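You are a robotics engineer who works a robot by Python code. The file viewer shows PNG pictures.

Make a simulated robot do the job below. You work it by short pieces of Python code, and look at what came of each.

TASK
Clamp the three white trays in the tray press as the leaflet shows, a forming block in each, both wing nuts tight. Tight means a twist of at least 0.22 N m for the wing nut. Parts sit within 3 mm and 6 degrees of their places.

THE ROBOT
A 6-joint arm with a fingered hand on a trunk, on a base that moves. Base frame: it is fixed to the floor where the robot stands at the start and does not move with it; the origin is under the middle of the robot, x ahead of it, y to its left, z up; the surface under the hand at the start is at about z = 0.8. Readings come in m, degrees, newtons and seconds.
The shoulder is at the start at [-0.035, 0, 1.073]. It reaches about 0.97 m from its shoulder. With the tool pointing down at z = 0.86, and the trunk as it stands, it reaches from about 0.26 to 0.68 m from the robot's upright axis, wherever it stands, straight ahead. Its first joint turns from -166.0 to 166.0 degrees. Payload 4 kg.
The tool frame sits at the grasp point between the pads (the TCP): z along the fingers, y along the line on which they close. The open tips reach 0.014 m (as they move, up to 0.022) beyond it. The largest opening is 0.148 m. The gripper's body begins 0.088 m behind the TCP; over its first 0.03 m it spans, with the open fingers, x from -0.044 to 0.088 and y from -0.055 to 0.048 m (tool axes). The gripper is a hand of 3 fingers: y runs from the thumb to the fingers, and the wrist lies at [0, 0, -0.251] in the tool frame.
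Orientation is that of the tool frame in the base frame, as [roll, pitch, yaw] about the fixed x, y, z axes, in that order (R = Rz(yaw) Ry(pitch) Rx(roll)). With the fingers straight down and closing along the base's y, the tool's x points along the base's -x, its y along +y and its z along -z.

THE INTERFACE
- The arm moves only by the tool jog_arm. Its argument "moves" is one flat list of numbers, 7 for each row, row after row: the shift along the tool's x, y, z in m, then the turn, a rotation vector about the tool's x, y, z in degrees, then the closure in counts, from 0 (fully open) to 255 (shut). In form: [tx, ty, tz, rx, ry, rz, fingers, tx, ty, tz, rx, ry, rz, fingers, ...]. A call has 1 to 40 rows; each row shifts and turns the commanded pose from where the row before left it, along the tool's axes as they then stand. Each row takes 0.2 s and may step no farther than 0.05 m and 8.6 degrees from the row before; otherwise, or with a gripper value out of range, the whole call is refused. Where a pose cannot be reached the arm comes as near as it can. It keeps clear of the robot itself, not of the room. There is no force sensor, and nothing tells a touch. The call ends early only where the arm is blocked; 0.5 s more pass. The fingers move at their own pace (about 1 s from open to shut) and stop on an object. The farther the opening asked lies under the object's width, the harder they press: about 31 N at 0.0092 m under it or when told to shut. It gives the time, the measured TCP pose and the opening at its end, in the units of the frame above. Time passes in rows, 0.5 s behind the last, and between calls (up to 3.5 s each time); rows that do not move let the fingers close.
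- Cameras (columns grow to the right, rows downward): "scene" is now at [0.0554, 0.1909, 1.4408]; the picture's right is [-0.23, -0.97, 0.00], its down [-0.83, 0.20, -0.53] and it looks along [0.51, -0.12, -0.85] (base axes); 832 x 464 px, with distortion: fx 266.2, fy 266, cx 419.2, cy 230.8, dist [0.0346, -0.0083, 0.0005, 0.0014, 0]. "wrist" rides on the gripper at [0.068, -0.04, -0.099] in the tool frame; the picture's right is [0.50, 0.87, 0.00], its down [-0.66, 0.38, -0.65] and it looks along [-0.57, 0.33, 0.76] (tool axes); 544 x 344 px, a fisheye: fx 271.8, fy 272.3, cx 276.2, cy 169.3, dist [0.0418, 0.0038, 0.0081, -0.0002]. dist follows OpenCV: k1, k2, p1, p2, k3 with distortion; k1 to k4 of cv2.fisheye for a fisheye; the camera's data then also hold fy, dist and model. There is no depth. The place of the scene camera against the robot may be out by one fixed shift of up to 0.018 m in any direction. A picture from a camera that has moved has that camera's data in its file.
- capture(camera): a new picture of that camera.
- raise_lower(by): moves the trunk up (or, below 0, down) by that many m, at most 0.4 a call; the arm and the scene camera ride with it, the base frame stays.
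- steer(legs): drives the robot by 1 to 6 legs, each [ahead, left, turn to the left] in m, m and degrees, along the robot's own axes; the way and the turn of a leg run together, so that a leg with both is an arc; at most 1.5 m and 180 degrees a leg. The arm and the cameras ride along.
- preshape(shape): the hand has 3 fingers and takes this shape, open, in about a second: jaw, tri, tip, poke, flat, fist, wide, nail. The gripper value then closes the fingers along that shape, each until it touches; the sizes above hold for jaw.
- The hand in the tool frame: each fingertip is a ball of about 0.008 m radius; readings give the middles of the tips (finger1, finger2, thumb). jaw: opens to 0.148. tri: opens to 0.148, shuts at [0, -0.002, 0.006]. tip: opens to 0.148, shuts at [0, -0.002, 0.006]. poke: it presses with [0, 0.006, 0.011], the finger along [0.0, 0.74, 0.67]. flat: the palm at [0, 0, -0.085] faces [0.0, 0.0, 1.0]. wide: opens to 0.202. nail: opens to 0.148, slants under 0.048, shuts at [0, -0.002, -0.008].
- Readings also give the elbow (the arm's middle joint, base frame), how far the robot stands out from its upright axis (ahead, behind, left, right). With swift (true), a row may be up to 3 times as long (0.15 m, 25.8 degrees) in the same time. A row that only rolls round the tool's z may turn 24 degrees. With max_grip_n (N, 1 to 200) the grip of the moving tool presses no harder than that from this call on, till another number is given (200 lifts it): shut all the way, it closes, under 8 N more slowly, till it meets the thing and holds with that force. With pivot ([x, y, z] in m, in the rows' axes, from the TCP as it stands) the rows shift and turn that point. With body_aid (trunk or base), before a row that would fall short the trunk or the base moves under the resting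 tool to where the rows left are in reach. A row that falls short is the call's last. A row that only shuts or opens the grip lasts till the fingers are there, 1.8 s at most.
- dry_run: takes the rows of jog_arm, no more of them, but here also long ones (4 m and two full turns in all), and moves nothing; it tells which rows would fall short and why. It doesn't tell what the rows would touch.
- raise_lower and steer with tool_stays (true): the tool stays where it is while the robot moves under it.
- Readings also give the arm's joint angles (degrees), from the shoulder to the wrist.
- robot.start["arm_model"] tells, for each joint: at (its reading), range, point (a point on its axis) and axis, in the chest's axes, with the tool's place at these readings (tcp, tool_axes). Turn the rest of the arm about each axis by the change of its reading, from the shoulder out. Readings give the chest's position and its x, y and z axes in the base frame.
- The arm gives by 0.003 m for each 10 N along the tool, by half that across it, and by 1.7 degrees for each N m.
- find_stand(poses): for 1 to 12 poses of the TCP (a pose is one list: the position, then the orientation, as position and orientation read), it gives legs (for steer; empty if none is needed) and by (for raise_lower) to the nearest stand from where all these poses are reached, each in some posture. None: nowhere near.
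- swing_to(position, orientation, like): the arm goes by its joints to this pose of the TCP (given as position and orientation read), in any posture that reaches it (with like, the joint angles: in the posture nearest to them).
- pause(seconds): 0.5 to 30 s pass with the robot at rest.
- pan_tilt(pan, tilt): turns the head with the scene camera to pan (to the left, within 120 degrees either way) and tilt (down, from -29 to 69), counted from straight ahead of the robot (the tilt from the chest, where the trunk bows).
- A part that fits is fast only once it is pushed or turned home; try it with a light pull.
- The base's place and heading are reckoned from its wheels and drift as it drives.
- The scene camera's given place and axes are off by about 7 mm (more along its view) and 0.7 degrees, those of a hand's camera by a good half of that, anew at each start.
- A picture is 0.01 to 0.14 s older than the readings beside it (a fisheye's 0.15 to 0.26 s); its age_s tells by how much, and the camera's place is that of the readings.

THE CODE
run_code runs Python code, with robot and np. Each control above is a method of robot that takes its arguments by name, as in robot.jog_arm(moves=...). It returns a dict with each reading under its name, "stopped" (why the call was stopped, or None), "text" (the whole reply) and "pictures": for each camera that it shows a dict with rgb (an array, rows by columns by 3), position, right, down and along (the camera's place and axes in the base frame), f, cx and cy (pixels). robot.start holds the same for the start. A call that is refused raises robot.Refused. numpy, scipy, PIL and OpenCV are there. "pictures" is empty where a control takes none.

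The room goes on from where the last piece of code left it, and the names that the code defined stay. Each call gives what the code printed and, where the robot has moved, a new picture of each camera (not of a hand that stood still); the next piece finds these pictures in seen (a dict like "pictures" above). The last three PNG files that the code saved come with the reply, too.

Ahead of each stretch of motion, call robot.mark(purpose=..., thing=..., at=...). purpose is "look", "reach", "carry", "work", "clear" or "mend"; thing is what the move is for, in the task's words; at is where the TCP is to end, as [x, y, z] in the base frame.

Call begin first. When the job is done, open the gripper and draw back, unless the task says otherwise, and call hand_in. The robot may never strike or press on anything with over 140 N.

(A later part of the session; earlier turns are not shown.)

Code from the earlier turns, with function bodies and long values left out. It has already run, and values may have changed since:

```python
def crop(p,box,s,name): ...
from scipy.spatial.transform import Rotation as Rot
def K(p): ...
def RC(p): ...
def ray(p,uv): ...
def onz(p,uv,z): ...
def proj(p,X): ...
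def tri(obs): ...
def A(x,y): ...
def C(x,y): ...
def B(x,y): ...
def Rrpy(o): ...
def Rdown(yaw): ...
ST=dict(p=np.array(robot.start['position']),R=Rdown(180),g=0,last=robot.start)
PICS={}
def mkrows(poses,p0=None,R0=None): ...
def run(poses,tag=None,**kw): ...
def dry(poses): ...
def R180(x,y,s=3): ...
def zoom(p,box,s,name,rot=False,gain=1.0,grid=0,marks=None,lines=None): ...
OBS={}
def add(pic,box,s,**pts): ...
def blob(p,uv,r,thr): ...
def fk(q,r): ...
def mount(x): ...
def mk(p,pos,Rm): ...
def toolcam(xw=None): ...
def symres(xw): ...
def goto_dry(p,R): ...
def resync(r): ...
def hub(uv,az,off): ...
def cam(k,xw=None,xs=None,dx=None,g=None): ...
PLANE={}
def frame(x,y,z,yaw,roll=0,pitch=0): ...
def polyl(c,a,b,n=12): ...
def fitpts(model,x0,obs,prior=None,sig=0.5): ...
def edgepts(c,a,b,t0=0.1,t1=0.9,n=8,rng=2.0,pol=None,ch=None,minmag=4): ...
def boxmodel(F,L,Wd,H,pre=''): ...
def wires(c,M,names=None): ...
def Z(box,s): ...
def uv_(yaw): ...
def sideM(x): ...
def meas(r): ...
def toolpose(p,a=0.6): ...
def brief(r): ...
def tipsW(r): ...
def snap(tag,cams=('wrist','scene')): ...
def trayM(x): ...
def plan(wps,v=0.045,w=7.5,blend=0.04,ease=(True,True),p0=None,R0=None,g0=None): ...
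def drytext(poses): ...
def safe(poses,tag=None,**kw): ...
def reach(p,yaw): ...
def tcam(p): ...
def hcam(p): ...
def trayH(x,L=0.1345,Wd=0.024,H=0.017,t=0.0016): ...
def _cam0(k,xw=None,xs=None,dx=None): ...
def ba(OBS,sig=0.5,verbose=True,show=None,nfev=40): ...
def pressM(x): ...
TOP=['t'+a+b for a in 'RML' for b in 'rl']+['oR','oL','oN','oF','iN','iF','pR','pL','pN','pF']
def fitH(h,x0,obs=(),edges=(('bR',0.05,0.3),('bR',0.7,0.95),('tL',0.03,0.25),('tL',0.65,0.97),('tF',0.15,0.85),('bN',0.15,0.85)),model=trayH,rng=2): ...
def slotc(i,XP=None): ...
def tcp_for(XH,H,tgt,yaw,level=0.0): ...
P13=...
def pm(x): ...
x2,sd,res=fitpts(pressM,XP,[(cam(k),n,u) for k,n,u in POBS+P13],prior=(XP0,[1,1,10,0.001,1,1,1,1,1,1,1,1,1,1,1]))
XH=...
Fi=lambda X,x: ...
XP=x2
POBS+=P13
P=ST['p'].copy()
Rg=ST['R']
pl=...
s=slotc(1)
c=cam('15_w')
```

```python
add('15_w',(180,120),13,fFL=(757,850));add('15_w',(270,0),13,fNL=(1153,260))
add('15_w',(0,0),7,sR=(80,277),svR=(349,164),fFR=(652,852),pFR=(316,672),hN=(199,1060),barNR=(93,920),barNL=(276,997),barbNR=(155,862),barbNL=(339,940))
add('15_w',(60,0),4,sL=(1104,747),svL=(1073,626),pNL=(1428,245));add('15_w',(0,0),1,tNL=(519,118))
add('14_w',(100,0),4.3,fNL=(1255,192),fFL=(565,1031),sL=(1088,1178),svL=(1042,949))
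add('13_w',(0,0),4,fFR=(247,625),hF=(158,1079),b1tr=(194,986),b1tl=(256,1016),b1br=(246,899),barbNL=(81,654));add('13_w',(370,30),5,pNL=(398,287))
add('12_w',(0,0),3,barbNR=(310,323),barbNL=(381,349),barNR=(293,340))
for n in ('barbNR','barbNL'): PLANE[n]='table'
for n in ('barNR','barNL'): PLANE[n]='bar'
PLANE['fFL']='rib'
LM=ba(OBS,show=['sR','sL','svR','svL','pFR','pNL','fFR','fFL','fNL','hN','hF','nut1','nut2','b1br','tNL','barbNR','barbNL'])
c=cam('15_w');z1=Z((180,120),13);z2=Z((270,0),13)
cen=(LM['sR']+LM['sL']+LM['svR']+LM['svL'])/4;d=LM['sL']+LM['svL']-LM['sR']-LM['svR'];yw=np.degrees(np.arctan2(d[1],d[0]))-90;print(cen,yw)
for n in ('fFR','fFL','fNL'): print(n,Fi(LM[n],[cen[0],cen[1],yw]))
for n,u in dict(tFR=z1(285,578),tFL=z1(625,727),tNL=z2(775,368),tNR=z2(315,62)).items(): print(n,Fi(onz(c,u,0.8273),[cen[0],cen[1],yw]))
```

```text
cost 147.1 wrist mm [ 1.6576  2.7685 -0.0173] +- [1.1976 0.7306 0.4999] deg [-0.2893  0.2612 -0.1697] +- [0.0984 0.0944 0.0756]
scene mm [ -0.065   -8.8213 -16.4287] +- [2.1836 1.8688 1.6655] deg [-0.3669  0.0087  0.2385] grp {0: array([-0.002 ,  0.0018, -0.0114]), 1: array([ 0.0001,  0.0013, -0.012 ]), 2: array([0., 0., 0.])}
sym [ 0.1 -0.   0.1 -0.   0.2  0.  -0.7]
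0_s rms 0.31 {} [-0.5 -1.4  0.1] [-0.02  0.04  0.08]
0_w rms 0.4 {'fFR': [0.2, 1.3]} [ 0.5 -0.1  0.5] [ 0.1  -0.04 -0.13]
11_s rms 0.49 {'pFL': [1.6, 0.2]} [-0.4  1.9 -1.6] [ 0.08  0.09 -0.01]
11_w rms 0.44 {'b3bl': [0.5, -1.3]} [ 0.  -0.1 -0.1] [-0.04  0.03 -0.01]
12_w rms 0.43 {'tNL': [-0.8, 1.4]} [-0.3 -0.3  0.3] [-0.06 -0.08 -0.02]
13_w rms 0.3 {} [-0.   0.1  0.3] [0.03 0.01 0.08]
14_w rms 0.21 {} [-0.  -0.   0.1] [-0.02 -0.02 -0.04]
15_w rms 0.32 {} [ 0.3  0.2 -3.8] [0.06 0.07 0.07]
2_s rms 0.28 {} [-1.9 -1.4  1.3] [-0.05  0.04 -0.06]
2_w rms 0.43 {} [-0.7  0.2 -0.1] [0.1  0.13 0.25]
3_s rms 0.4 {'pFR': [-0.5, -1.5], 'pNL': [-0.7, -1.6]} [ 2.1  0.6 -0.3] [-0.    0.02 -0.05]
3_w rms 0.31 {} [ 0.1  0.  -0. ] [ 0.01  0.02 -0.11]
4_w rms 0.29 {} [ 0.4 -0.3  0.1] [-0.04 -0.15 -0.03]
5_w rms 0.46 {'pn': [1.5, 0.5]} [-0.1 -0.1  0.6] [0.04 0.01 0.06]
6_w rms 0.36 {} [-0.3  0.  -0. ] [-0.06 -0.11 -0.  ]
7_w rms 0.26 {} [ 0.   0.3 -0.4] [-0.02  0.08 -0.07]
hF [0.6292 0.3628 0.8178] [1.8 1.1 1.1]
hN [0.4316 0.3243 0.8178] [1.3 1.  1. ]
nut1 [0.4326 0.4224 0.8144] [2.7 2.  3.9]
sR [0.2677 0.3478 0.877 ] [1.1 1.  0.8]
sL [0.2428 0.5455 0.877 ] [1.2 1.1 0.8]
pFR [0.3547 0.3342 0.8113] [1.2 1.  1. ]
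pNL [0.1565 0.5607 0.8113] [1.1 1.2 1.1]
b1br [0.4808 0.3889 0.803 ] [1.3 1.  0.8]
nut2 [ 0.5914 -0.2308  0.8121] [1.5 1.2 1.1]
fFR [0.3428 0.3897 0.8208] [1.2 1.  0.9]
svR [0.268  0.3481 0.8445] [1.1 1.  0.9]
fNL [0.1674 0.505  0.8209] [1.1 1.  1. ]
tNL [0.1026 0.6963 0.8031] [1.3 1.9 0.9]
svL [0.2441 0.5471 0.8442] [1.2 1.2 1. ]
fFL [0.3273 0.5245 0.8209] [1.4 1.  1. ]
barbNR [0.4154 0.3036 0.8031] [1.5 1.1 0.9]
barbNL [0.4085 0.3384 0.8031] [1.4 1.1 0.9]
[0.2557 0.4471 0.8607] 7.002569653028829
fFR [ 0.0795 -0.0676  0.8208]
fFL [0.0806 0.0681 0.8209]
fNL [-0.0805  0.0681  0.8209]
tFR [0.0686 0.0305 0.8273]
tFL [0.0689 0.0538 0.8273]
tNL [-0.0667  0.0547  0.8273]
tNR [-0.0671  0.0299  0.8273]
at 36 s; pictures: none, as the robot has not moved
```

```python
XP[:3]=[cen[0],cen[1],yw];XP[3]=0.811;XP[4]=0.0098;XP[5]=0.028;XP[6]=0.0425;XP[7]=0.1375;XP[8]=0.0115;XP[9]=0.0115;XP[12]=0.1;XP[13]=0.877;XP[14]=0.8443
ZT=0.803
z3=Z((200,90),8);z4=Z((200,0),4.5);z7=Z((115,150),6);z11=Z((150,0),4.5)
c3,c4,c7,c11=cam('3_w'),cam('4_w'),cam('7_w'),cam('11_w')
def TM(x): return boxmodel(frame(x[0],x[1],ZT+0.0165,x[2]),0.1345,0.024,0.0165)
# tray 3: long axis points to the left (F = left end, L = near side, R = far side)
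obs=[(c3,'tFR',z3(688,920)),(c3,'tFL',z3(688,842)),(c3,'tNL',z3(85,848)),(c3,'tNR',z3(97,918)),(c3,'bNL',z3(92,796)),(c3,'bFL',z3(685,795)),(c4,'tFR',z4(387,918)),(c4,'tNL',z4(52,877)),(c11,'tFR',z11(88,208)),(c11,'tFL',z11(127,146))]
XT3,sd,res=fitpts(TM,[0.605,-0.365,100],obs);print('tray3',XT3,res.round(1))
obs=[(c3,'tNR',z3(464,162)),(c3,'tNL',z3(610,162)),(c3,'tFR',z3(462,733)),(c3,'tFL',z3(577,735)),(c7,'tNL',z7(793,345)),(cam('5_w'),'tFL',OBS['t2FL']['5_w']),(cam('5_w'),'tFR',OBS['t2FR']['5_w'])]
XT2,sd,res=fitpts(TM,[0.49,-0.35,7],obs);print('tray2',XT2,res.round(1))
def BM(x): return boxmodel(frame(x[0],x[1],ZT+x[5],x[2]),x[3],x[4],x[5])
z2=Z((95,70),12);c2=cam('2_w')
obs=[(c3,'bFL',z3(845,968)),(c3,'tFL',z3(853,1063)),(c3,'tFR',z3(845,1115)),(c3,'bNL',z3(318,968)),(c3,'tNL',z3(306,1063)),(c3,'tNR',z3(313,1112)),(c2,'bFL',z2(466,553)),(c2,'tFL',z2(395,648)),(c2,'tFR',z2(462,755)),(c2,'bFR',z2(528,655)),(c7,'bFL',z7(709,900)),(c7,'tFR',z7(684,1029)),(c7,'tNR',z7(173,912)),(c11,'bFL',z11(146,343)),(c11,'tFR',z11(103,404))]
XB3,sd,res=fitpts(BM,[0.66,-0.31,100,0.13,0.02,0.028],obs);print('block3',XB3,sd,res.round(1))
def UV(X,yaw=7.3): return Rot.from_euler('z',-yaw,degrees=True).apply(X)
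for nm,M in (('t3',TM(XT3)),('t2',TM(XT2)),('b3',BM(XB3))): print(nm,UV(np.array([M[n] for n in('tNR','tNL','tFL','tFR')])).round(4).tolist())
for n in ('tabh','liFR','liFL','liNL','brN','l1BR','l2BR','l2TR','l1TR','st1','nut2','cuA','cuB'): print(n,UV(LM[n]) if n in LM else None)
print('tab',UV(onz(c3,[(253.5,164.5),(264,164.3),(264,144),(253.5,144),(258.5,141.3)],0.848)))
print('brown',UV(onz(c3,[(227.8,180.5),(241.5,180),(231,112),(213.8,111.3)],0.819)))
```

```text
tray3 [  0.6074  -0.3627 100.0914] [-0.3 -0.2 -0.2  0.4 -0.  -0.2  0.8  0.   0.7 -0.2 -0.  -0.3  0.1 -0.2
 -0.5  0.1  0.3 -0.2 -1.5  0.6]
tray2 [ 0.489  -0.3473  7.0005] [ 0.  -0.7 -0.7 -0.1  0.3 -0.3  0.2 -0.1  0.1  0.5 -0.1  1.2 -0.5  0.1]
block3 [ 0.6587 -0.3109 98.7992  0.1288  0.019   0.03  ] [0.0007 0.0003 0.5064 0.0007 0.0011 0.0006] [-0.4  0.6 -0.3  0.8 -0.2  0.2  0.1  0.   0.1  0.2  0.2  0.   1.  -0.2
  0.6 -0.  -0.1 -0.9  0.3 -0.9  0.3 -0.7 -0.8 -0.4 -0.3 -0.2  0.7 -1.6
 -0.3  0.8]
t3 [[0.5716, -0.5035, 0.8195], [0.5477, -0.5047, 0.8195], [0.5411, -0.3704, 0.8195], [0.5651, -0.3692, 0.8195]]
t2 [[0.3736, -0.4183, 0.8195], [0.3737, -0.3943, 0.8195], [0.5082, -0.395, 0.8195], [0.5081, -0.419, 0.8195]]
b3 [[0.6251, -0.4562, 0.833], [0.6061, -0.4567, 0.833], [0.6027, -0.3279, 0.833], [0.6217, -0.3274, 0.833]]
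tabh [ 0.4138 -0.4154  0.8478]
liFR [ 0.5052 -0.366   0.8108]
liFL [ 0.5044 -0.3451  0.8116]
liNL [ 0.3753 -0.3481  0.8097]
brN [ 0.379  -0.4799  0.8181]
l1BR [ 0.2827 -0.289   0.8051]
l2BR [ 0.5288 -0.2358  0.805 ]
l2TR [ 0.6788 -0.2385  1.0672]
l1TR None
st1 [ 0.4742 -0.2901  0.8048]
nut2 [ 0.5573 -0.3041  0.8121]
cuA [ 0.6996 -0.3421  0.8446]
cuB [ 0.6772 -0.2997  0.8445]
tab [[ 0.4487 -0.4228  0.848 ]
 [ 0.4477 -0.4076  0.848 ]
 [ 0.4117 -0.4079  0.848 ]
 [ 0.4121 -0.4223  0.848 ]
 [ 0.4074 -0.4154  0.848 ]]
brown [[ 0.5099 -0.4693  0.819 ]
 [ 0.5078 -0.4459  0.819 ]
 [ 0.3793 -0.4551  0.819 ]
 [ 0.3784 -0.4794  0.819 ]]
at 36 s; pictures: none, as the robot has not moved
```

```python
eu,ev=uv_(XT3[2]);G3=np.array([XT3[0],XT3[1],0])-eu*0.036+ev*0.008;psi=XT3[2]-180;print(G3,psi)
robot.mark(purpose='reach',thing='white tray',at=[float(G3[0]),float(G3[1]),0.82])
pl=plan([((0.27,0.45,1.0),Rdown(163),135),((0.38,0.22,1.125),Rdown(112),None),((0.45,-0.05,1.13),Rdown(58),None),((0.50,-0.30,1.12),Rdown(6),None),((0.585,-0.40,0.97),Rdown(-52),None),(G3+[0,0,0.875],Rdown(psi),None,0.03),(G3+[0,0,0.85],None,None,0.012)],v=0.048,w=8.4,blend=0.08)
print(len(pl));r=safe(pl,'toT3')
if r:
    o=snap('16');c=cam('16_w')
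    zoom(c,(0,0,544,344),3,'a.png',gain=1.2,grid=20,lines=wires(c,TM(XT3),['tR','tL','tN','tF'])+wires(c,BM(XB3),['tR','tL','tN','tF'])+wires(c,TM(XT2),['tR','tL','tN','tF']))
```

```text
[ 0.6058 -0.3996  0.    ] -79.9086067016189
36
t 43.3 stop None pos [ 0.6066 -0.3987  0.8504] ori [-179.9   -0.3  -79.6] open 0.0695 q [59.8, 58.1, 0.0, 51.2, 9.0, 65.8, 131.4]
   err mm [0.8 0.8 0.4] deg [-0.3 -0.1  0.3] tips [[0.0367, 0.021, 0.0063], [-0.0379, 0.0213, 0.0059], [0.0003, -0.0436, 0.0058]] chest [0.0157, -0.0266, 1.0781]
at 43 s; pictures: scene, wrist, a.png
```

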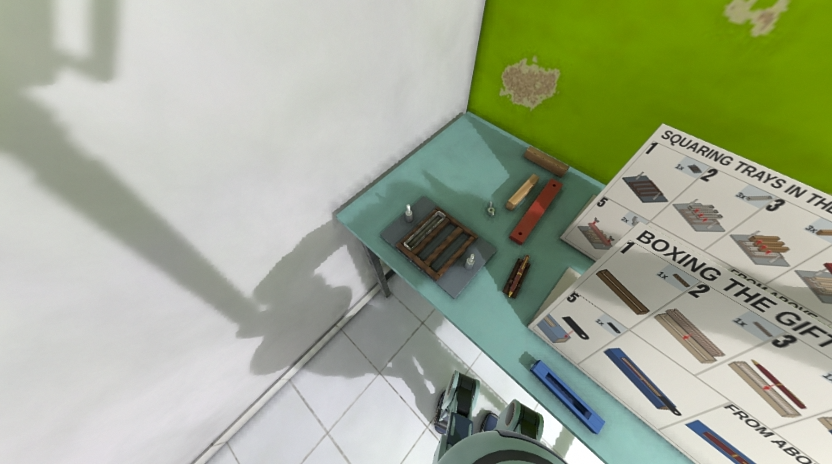

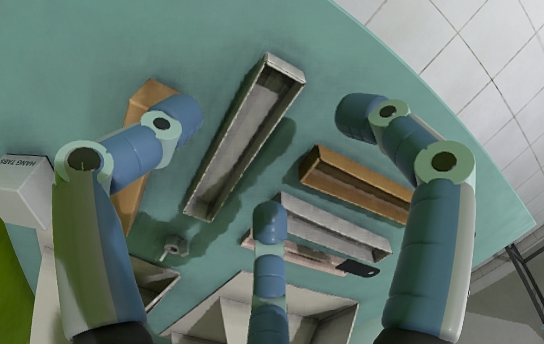

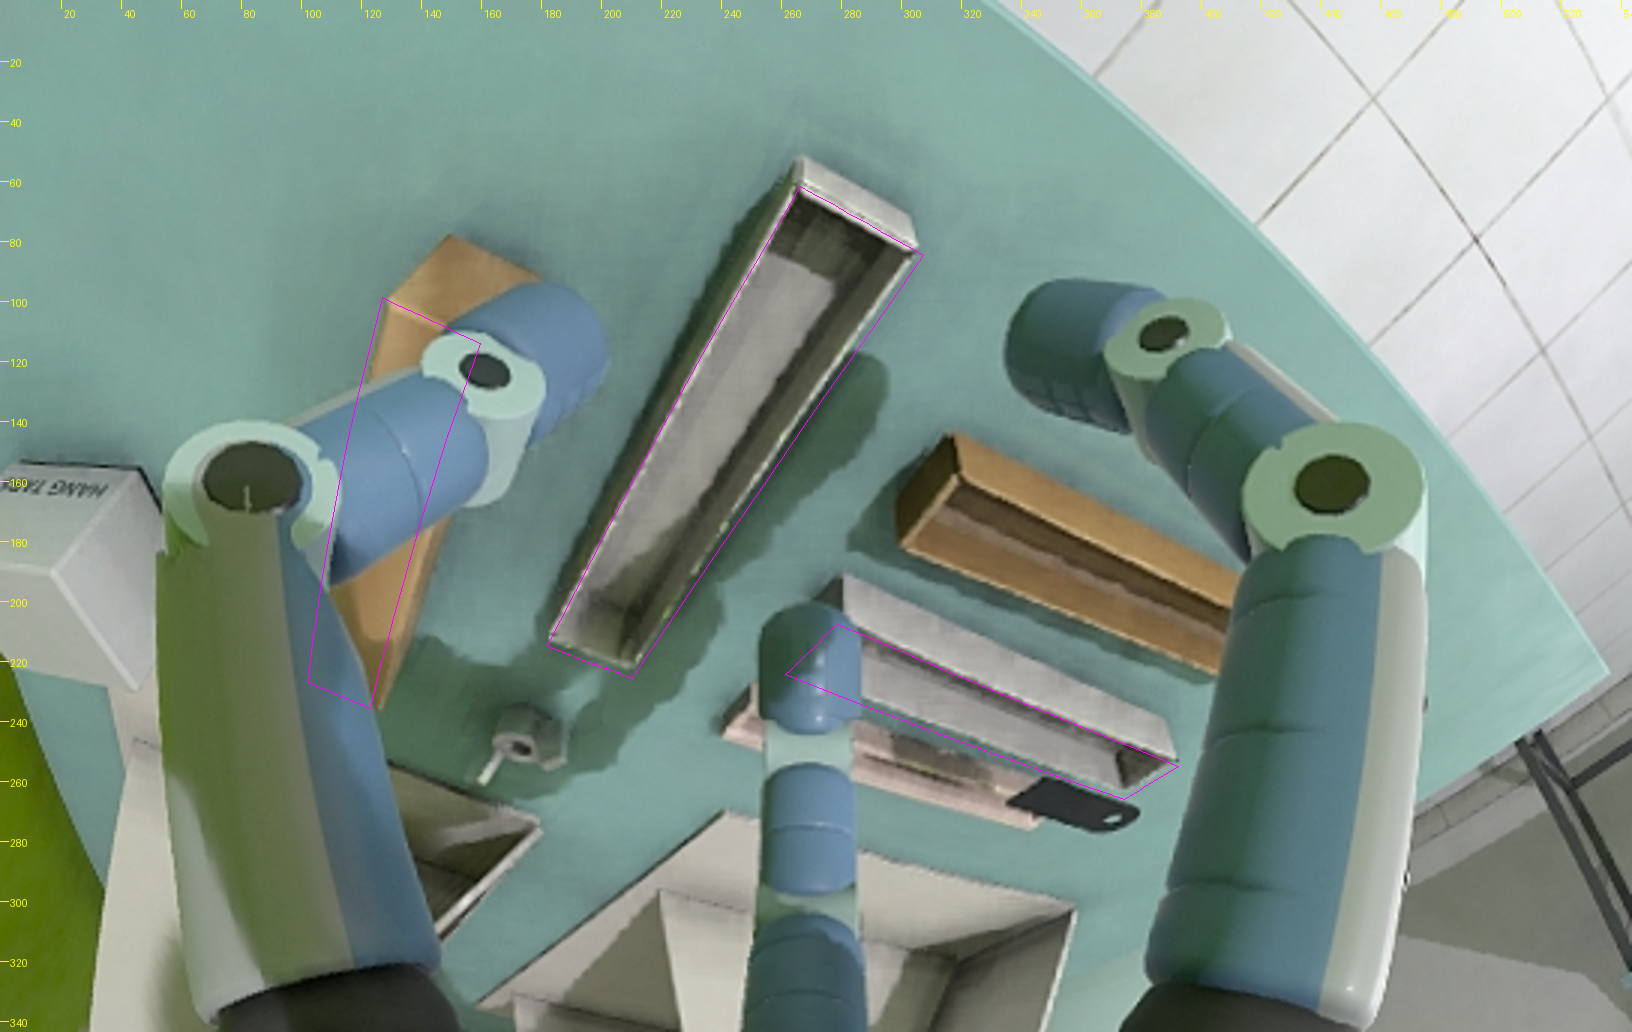

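```python
w=PICS['16_w'];zoom(w,(140,40,320,275),5,'a.png',gain=1.3,grid=10);zoom(w,(225,130,430,290),6.5,'b.png',gain=1.2,grid=10)
d=np.abs(seen['wrist']['rgb'].astype(float)-w['rgb']).mean();print(d)
```

```text
12.039566589717282
at 43 s; pictures: a.png, b.png
```

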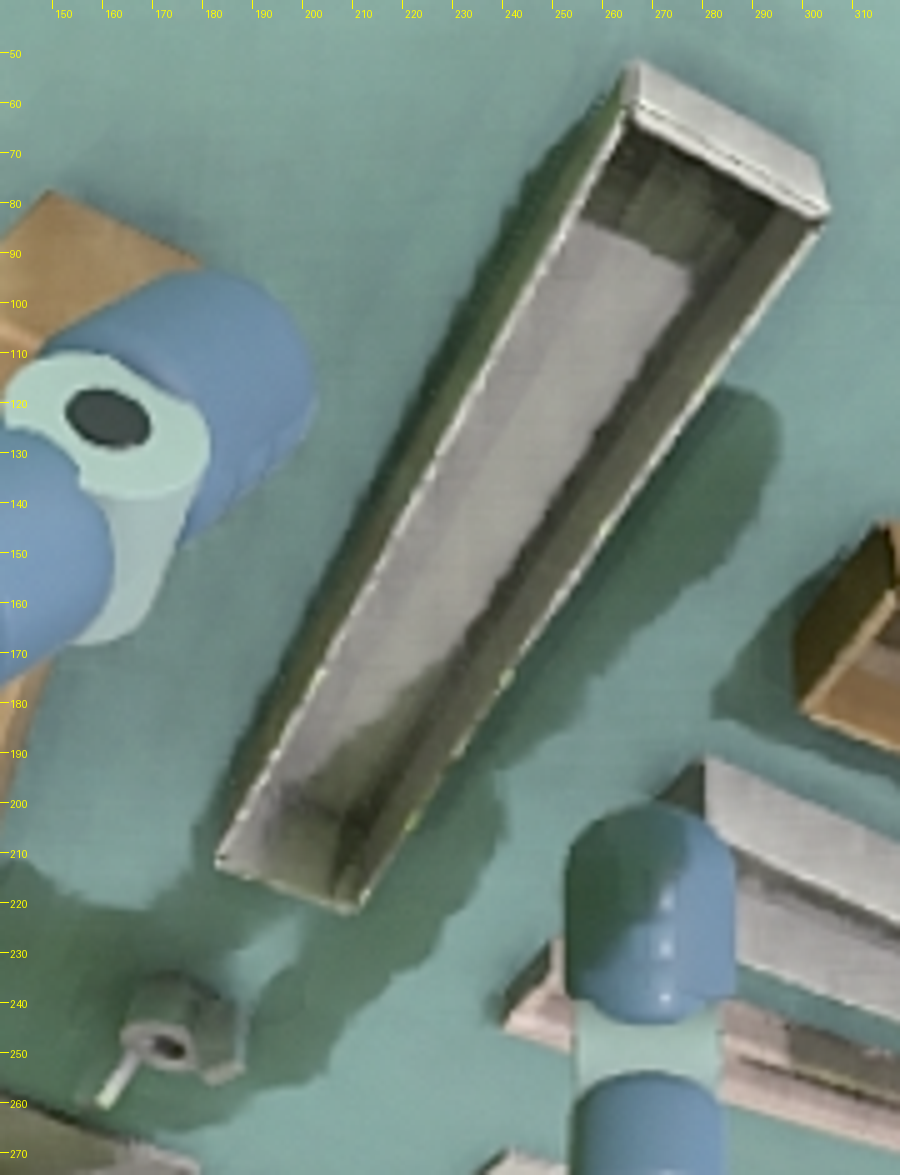

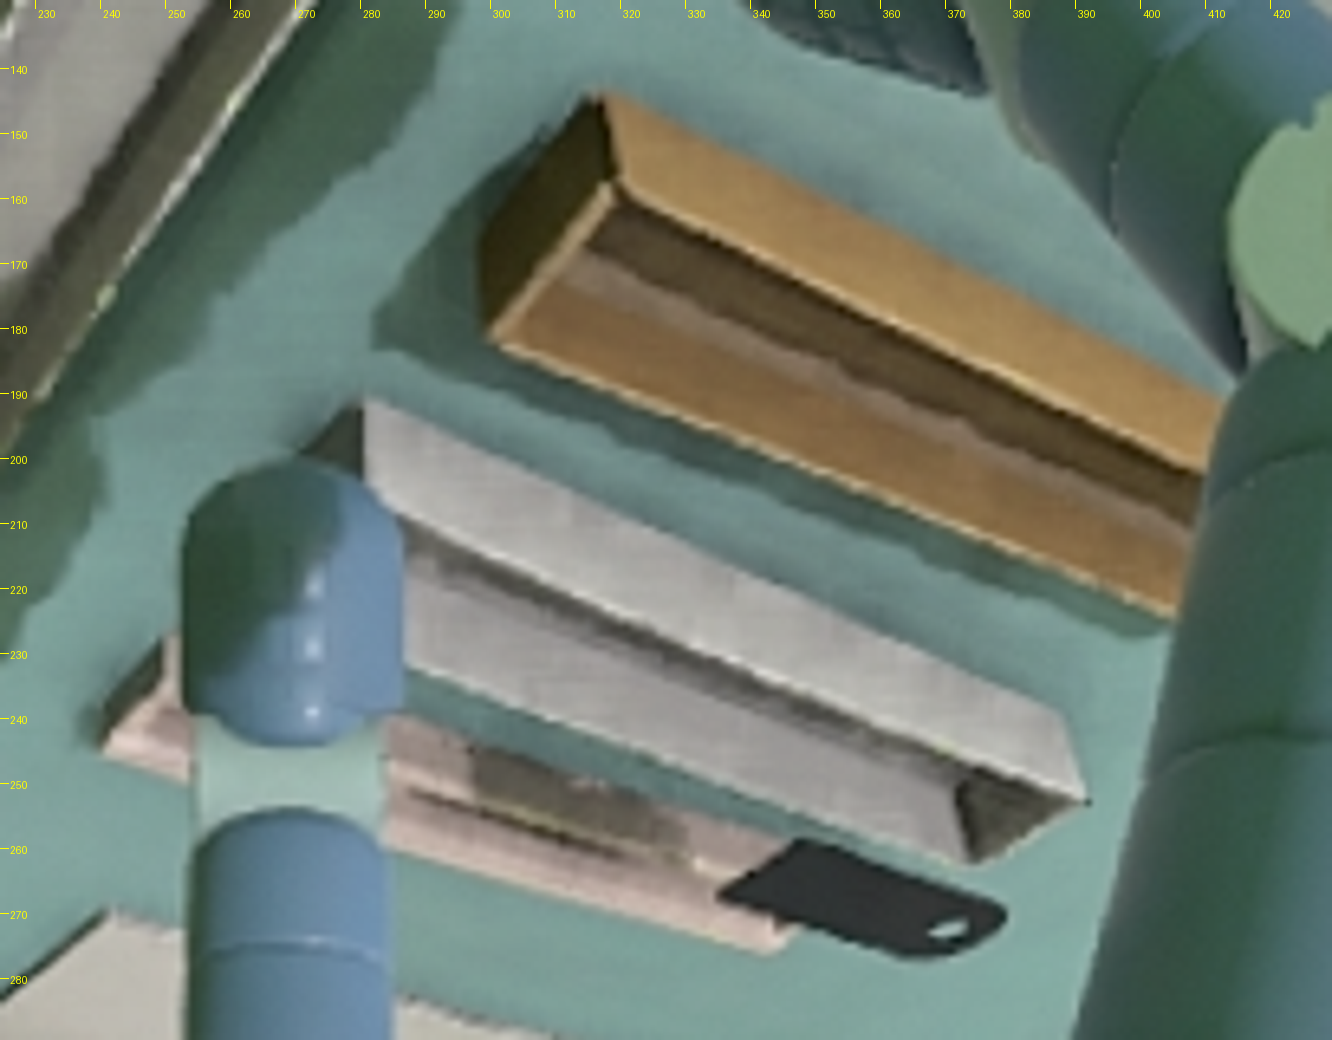

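```python
add('16_w',(225,130),6.5,tabh=(947,928),t2N=(1090,803),t2NL=(975,866),liFL=(100,748),liNL=(770,953),st1=(110,908))
add('16_w',(140,40),5,nut2=(169,1047),t3FL=(216,866),t3a=(830,218),t3b=(358,915),t3c=(629,104))
add('3_w',(200,90),8,t3a=(85,848),t3b=(688,842),t3c=(97,918));add('4_w',(200,0),4.5,t3a=(52,877));add('11_w',(150,0),4.5,t3b=(127,146))
for n in ('t3a','t3b','t3c'): PLANE[n]='tray'
LM=ba(OBS,show=['sR','sL','t3a','t3b','t3c','t3FL','t2N','t2NL','tabh','nut2','b1br'])
c=cam('16_w');z=Z((140,40),5)
def TM4(x): return boxmodel(frame(x[0],x[1],x[3],x[2]),0.1345,0.024,0.0165)
obs=[(c,'tFR',z(216,866)),(c,'tFL',z(358,915)),(c,'tNL',z(830,218)),(c,'tNR',z(629,104)),(c,'bNR',z(637,58)),(c,'bNL',z(818,163))]
x,sd,res=fitpts(TM4,[*XT3,0.8195],obs);print(x,sd,res.round(1));XT3b=x
tp,tR=toolpose(PICS['16_w']);tp=tp+PICS['16_w']['dx'][:3];print('tcp in tray frame',Fi(tp,x),ST['p'])
```

```text
cost 167.7 wrist mm [ 2.404   2.424  -0.0172] +- [0.7833 0.5561 0.4999] deg [-0.3167  0.2302 -0.1474] +- [0.0957 0.0851 0.0708]
scene mm [ -0.804   -9.044  -16.4042] +- [1.9682 1.8339 1.6429] deg [-0.3591  0.0086  0.27  ] grp {0: array([-0.0021,  0.0012, -0.0111]), 1: array([-0.0004,  0.0007, -0.0112]), 2: array([0., 0., 0.])}
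sym [ 0.2 -0.   0.2 -0.1  0.1 -0.  -0.8]
0_s rms 0.31 {} [-0.5 -1.3  0.1] [-0.01  0.04  0.07]
0_w rms 0.4 {'fFR': [0.2, 1.3]} [ 0.5 -0.   0.5] [ 0.12 -0.04 -0.13]
11_s rms 0.49 {'pFL': [1.6, 0.2]} [-0.5  1.8 -1.5] [ 0.07  0.08 -0.  ]
11_w rms 0.52 {'b3bl': [0.6, -1.4]} [-0.  -0.1 -0.1] [-0.06  0.04  0.03]
12_w rms 0.44 {'tNL': [-0.8, 1.4]} [-0.3 -0.3  0.3] [-0.06 -0.06 -0.02]
13_w rms 0.29 {} [-0.   0.1  0.2] [0.03 0.01 0.09]
14_w rms 0.21 {} [-0. -0.  0.] [-0.02 -0.02 -0.04]
15_w rms 0.32 {} [ 0.3  0.2 -3.8] [0.06 0.08 0.08]
16_w rms 0.43 {} [0.1 0.  0.7] [ 0.13  0.04 -0.12]
2_s rms 0.28 {} [-1.9 -1.3  1.3] [-0.05  0.04 -0.07]
2_w rms 0.45 {'b3bl': [1.2, 0.2]} [-0.7  0.2 -0.2] [0.09 0.13 0.24]
3_s rms 0.41 {'pFR': [-0.5, -1.5], 'pNL': [-0.7, -1.6]} [ 2.2  0.6 -0.4] [ 0.    0.   -0.05]
3_w rms 0.34 {} [ 0.1 -0.  -0.2] [ 0.02  0.05 -0.07]
4_w rms 0.3 {} [ 0.5 -0.3  0. ] [-0.07 -0.14 -0.04]
5_w rms 0.44 {'pn': [1.5, 0.5], 'cuD': [0.1, -1.1]} [-0.1  0.   0.5] [0.04 0.03 0.06]
6_w rms 0.5 {'nut2': [0.0, 1.3]} [-0.4  0.1 -0.1] [-0.05 -0.11  0.01]
7_w rms 0.25 {} [ 0.   0.3 -0.5] [-0.03  0.1  -0.08]
sR [0.267  0.3473 0.877 ] [0.7 0.7 0.8]
sL [0.2423 0.5451 0.877 ] [0.8 0.9 0.8]
b1br [0.4803 0.3884 0.803 ] [1.  0.7 0.8]
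tabh [ 0.4631 -0.3599  0.8471] [0.8 0.8 0.7]
t2N [ 0.4246 -0.3677  0.8181] [0.9 0.8 0.8]
nut2 [ 0.5896 -0.2315  0.8134] [0.7 0.7 0.9]
t3FL [ 0.6084 -0.2947  0.818 ] [0.6 0.7 0.8]
t2NL [ 0.4212 -0.3439  0.8175] [0.9 0.8 0.8]
t3a [ 0.6083 -0.431   0.8178] [0.7 0.8 0.8]
t3b [ 0.5839 -0.2986  0.8173] [0.7 0.9 0.8]
t3c [ 0.632  -0.4271  0.8178] [0.7 0.8 0.9]
[  0.6081  -0.3627 100.1117   0.8173] [0.0002 0.0002 0.1543 0.0005] [ 0.2 -0.3 -0.3  0.2  0.3 -0.1  0.2  0.2 -0.5  0.2 -0.  -0.3]
tcp in tray frame [-0.0355  0.0081  0.8509] [ 0.6058 -0.3996  0.85  ]
at 43 s; pictures: none, as the robot has not moved
```

```python
P=ST['p'].copy();Rg=ST['R']
robot.mark(purpose='reach',thing='white tray',at=[float(P[0]),float(P[1]),0.8185])
pl=[(np.r_[P[:2],zz],Rg,135) for zz in (0.845,0.837,0.829,0.8225,0.8195,0.8185,0.8185)]+[(np.r_[P[:2],0.8185],Rg,255)]
r=safe(pl,'gripT3',max_grip_n=5);print(tipsW(r));o=snap('17',cams=('wrist',))
zoom(o['wrist'],(120,0,440,300),4,'a.png',gain=1.2,grid=10,marks=proj(toolcam(),r['fingertips']))
```

```text
t 46.6 stop None pos [ 0.6067 -0.3991  0.8195] ori [-179.9   -0.4  -79.6] open 0.0315 q [59.4, 60.5, 0.0, 51.6, 9.2, 62.9, 131.2]
   err mm [0.9 0.5 1. ] deg [-0.3 -0.2  0.3] tips [[0.0229, 0.0138, 0.0064], [-0.0201, 0.0134, 0.007], [-0.0008, -0.0257, 0.0072]] chest [0.0157, -0.0265, 1.0781]
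[[ 0.5973 -0.4241  0.8132]
 [ 0.5899 -0.3818  0.8123]
 [ 0.6319 -0.3937  0.8123]]
at 47 s; pictures: scene, wrist, a.png
```

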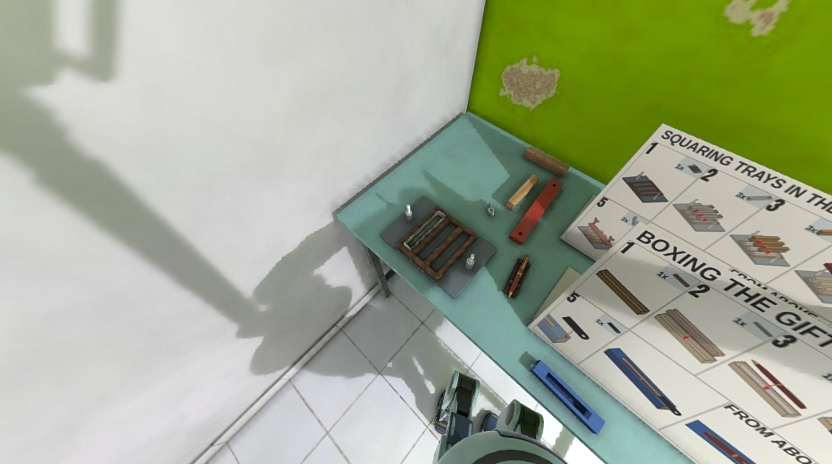

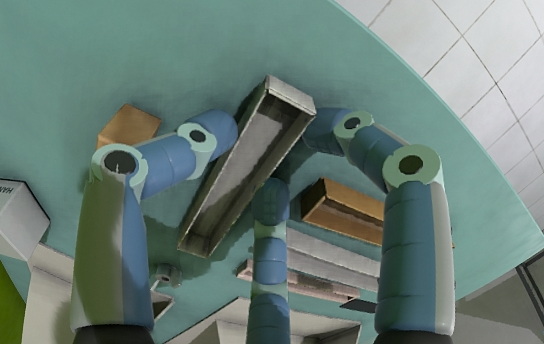

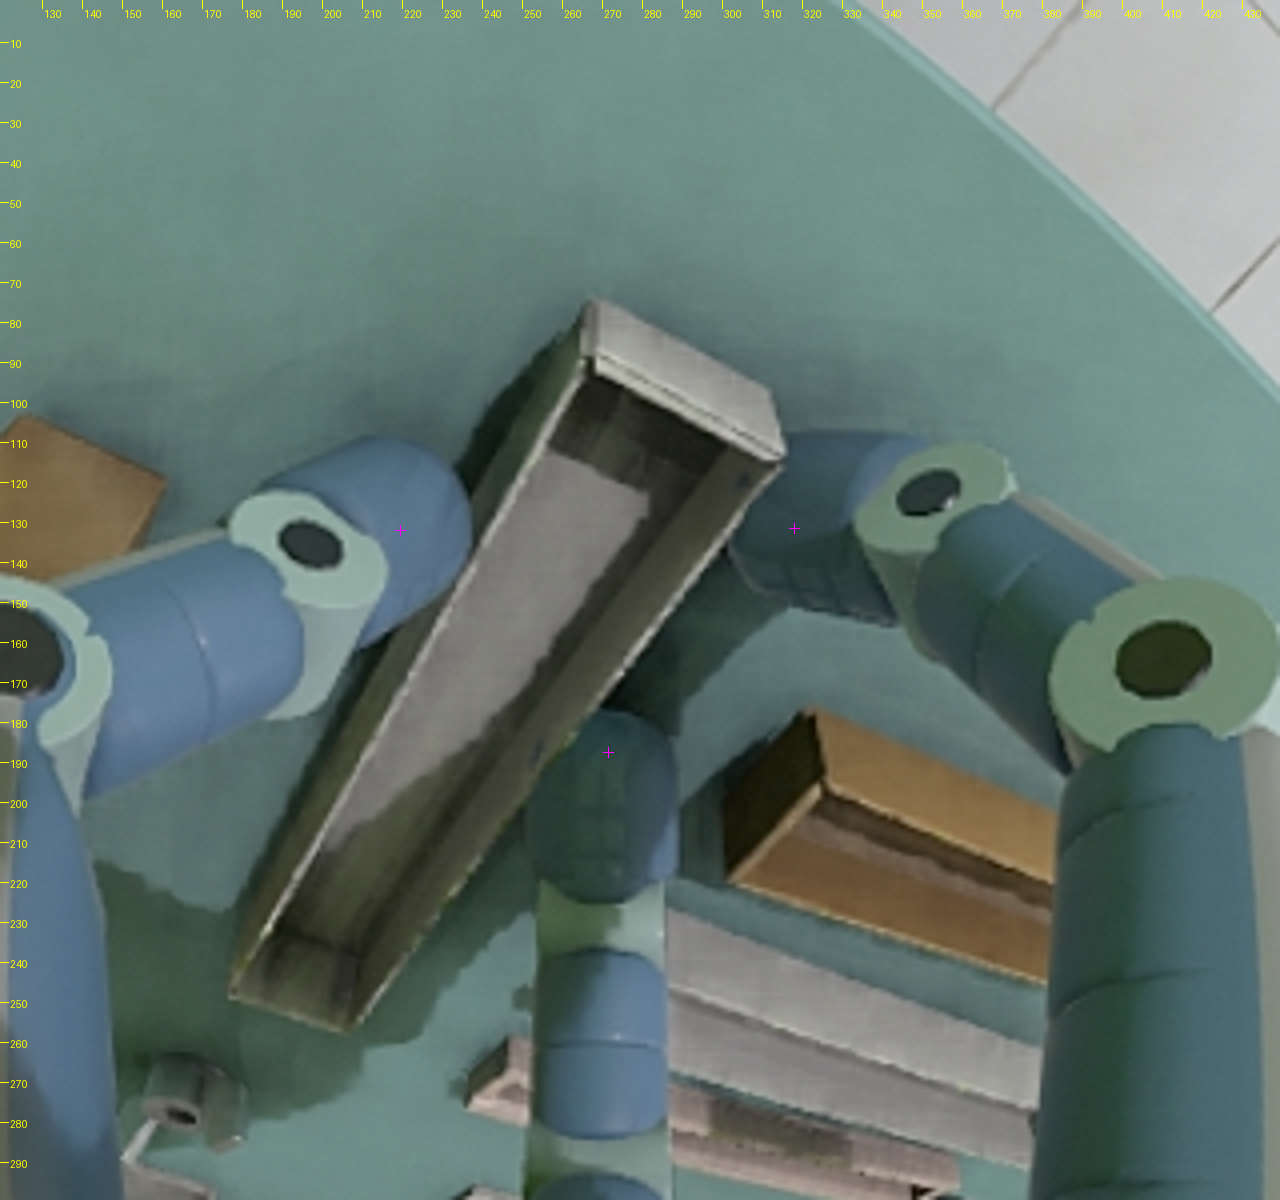

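```python
def trayH(x,L=0.1345,Wd=0.024,H=0.0165,t=0.001):
    F=frame(*x[:6]);M=boxmodel(F,L,Wd,H);M.update(boxmodel(F,L-2*t,Wd-2*t,H-t,'i'));return M
h=hcam(PICS['17_w']);z=Z((120,0),4)
obs=[(h,'tFR',z(229,997)),(h,'tFL',z(350,1033)),(h,'tNL',z(787,460)),(h,'tNR',z(590,353)),(h,'bNR',z(593,296)),(h,'bNL',z(771,391))]
XH=fitH(h,[0.036,-0.007,-0.002,0,0,0],obs,edges=())
cen=(LM['sR']+LM['sL']+LM['svR']+LM['svL'])/4;d=LM['sL']+LM['svL']-LM['sR']-LM['svR'];XP[:3]=[cen[0],cen[1],np.degrees(np.arctan2(d[1],d[0]))-90];print(XP[:3])
P,Rg=tcp_for(XH,0.0165,slotc(0)+[0,0,0.8335],XP[2]+180);print(P,Rg.as_euler('xyz',degrees=True))
robot.mark(purpose='carry',thing='white tray',at=[float(P[0]),float(P[1]),0.833])
p0=ST['p'].copy()
pl=[(p0+[0,0,0.004],ST['R'],255)]+plan([((p0[0],p0[1],0.885),None,None,0.025),((0.53,-0.37,1.125),Rdown(-66),None),((0.46,-0.05,1.135),Rdown(-35),None),((0.40,0.23,1.12),Rdown(-8),None),(P+[0.005,-0.01,0.10],Rg,None),(P+[0,0,0.02],None,None,0.03),(P,None,None,0.01)],v=0.048,w=8,blend=0.07,p0=p0+[0,0,0.004])
print(len(pl));r=safe(pl,'hoverT3')
if r:
    o=snap('18');c=cam('18_w');s=slotc(1)
    zoom(c,(60,0,440,300),3.8,'a.png',gain=1.5,grid=10,lines=wires(c,pressM(XP),TOP));zoom(c,(60,0,440,300),3.8,'b.png',gain=1.5,grid=10)
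```

```text
inhand [ 0.0357 -0.0059 -0.0017  0.1596  0.213  -0.5595] [0.0003 0.0003 0.0006 0.1888 0.743  0.3811] rms 0.36 18
[0.2551 0.4467 6.9713]
[0.2913 0.4452 0.8517] [-180.        0.        6.8117]
34
t 53.8 stop None pos [0.2903 0.4454 0.8508] ori [179.9   0.    6.9] open 0.0284 q [-37.7, 31.7, 0.0, 99.6, -9.1, 41.5, 152.1]
   err mm [-1.1  0.2 -0.9] deg [-0.1 -0.   0.1] tips [[0.0192, 0.0111, 0.0054], [-0.0146, 0.0095, 0.0048], [0.0001, -0.0244, 0.0068]] chest [0.0157, -0.0265, 1.0781]
at 54 s; pictures: scene, wrist, a.png, b.png
```

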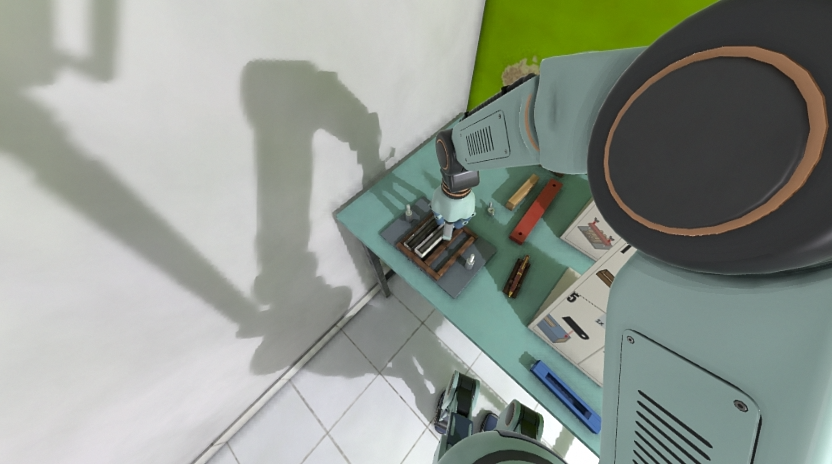

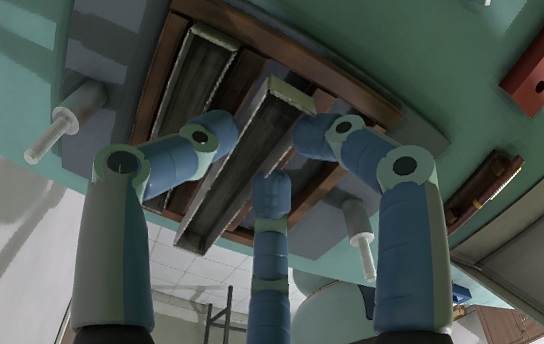

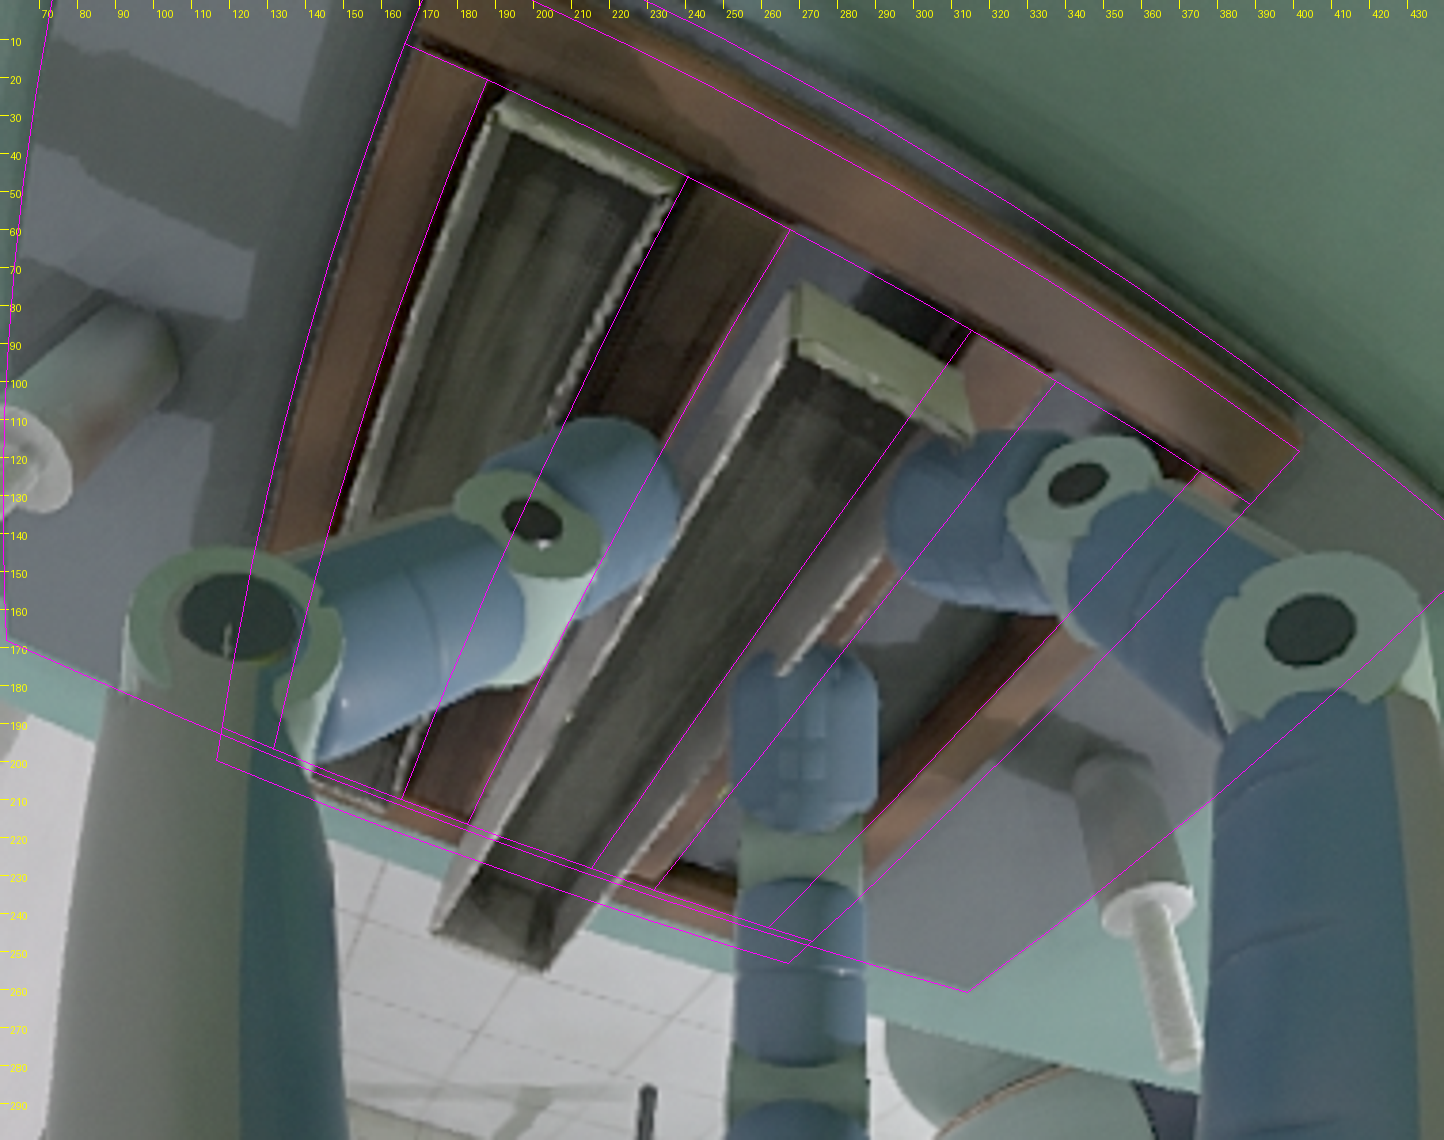

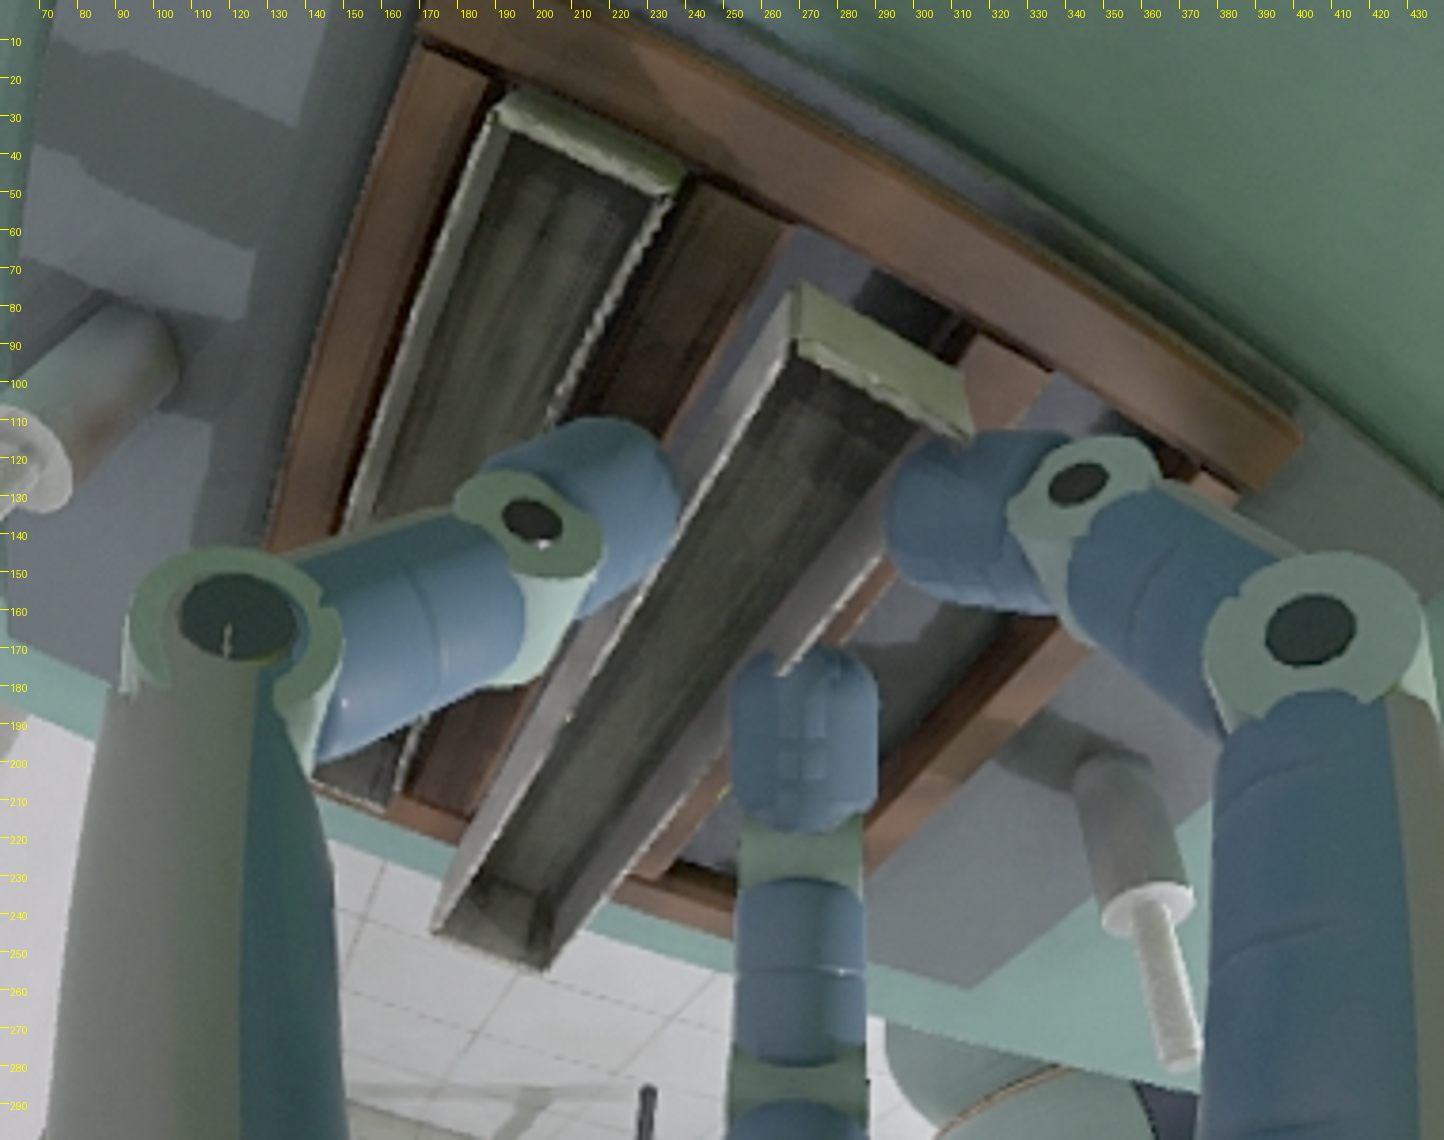

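```python
w=PICS['18_w'];zoom(w,(15,70,125,185),9,'a.png',gain=1.3,grid=10);zoom(w,(160,65,330,265),6,'b.png',gain=1.7,grid=10)
add('18_w',(60,0),3.8,sR=(1184,1062),svR=(1147,908),fFR=(1302,441),pNR=(970,990),pNL=(8,636))
```

```text
at 54 s; pictures: a.png, b.png
```

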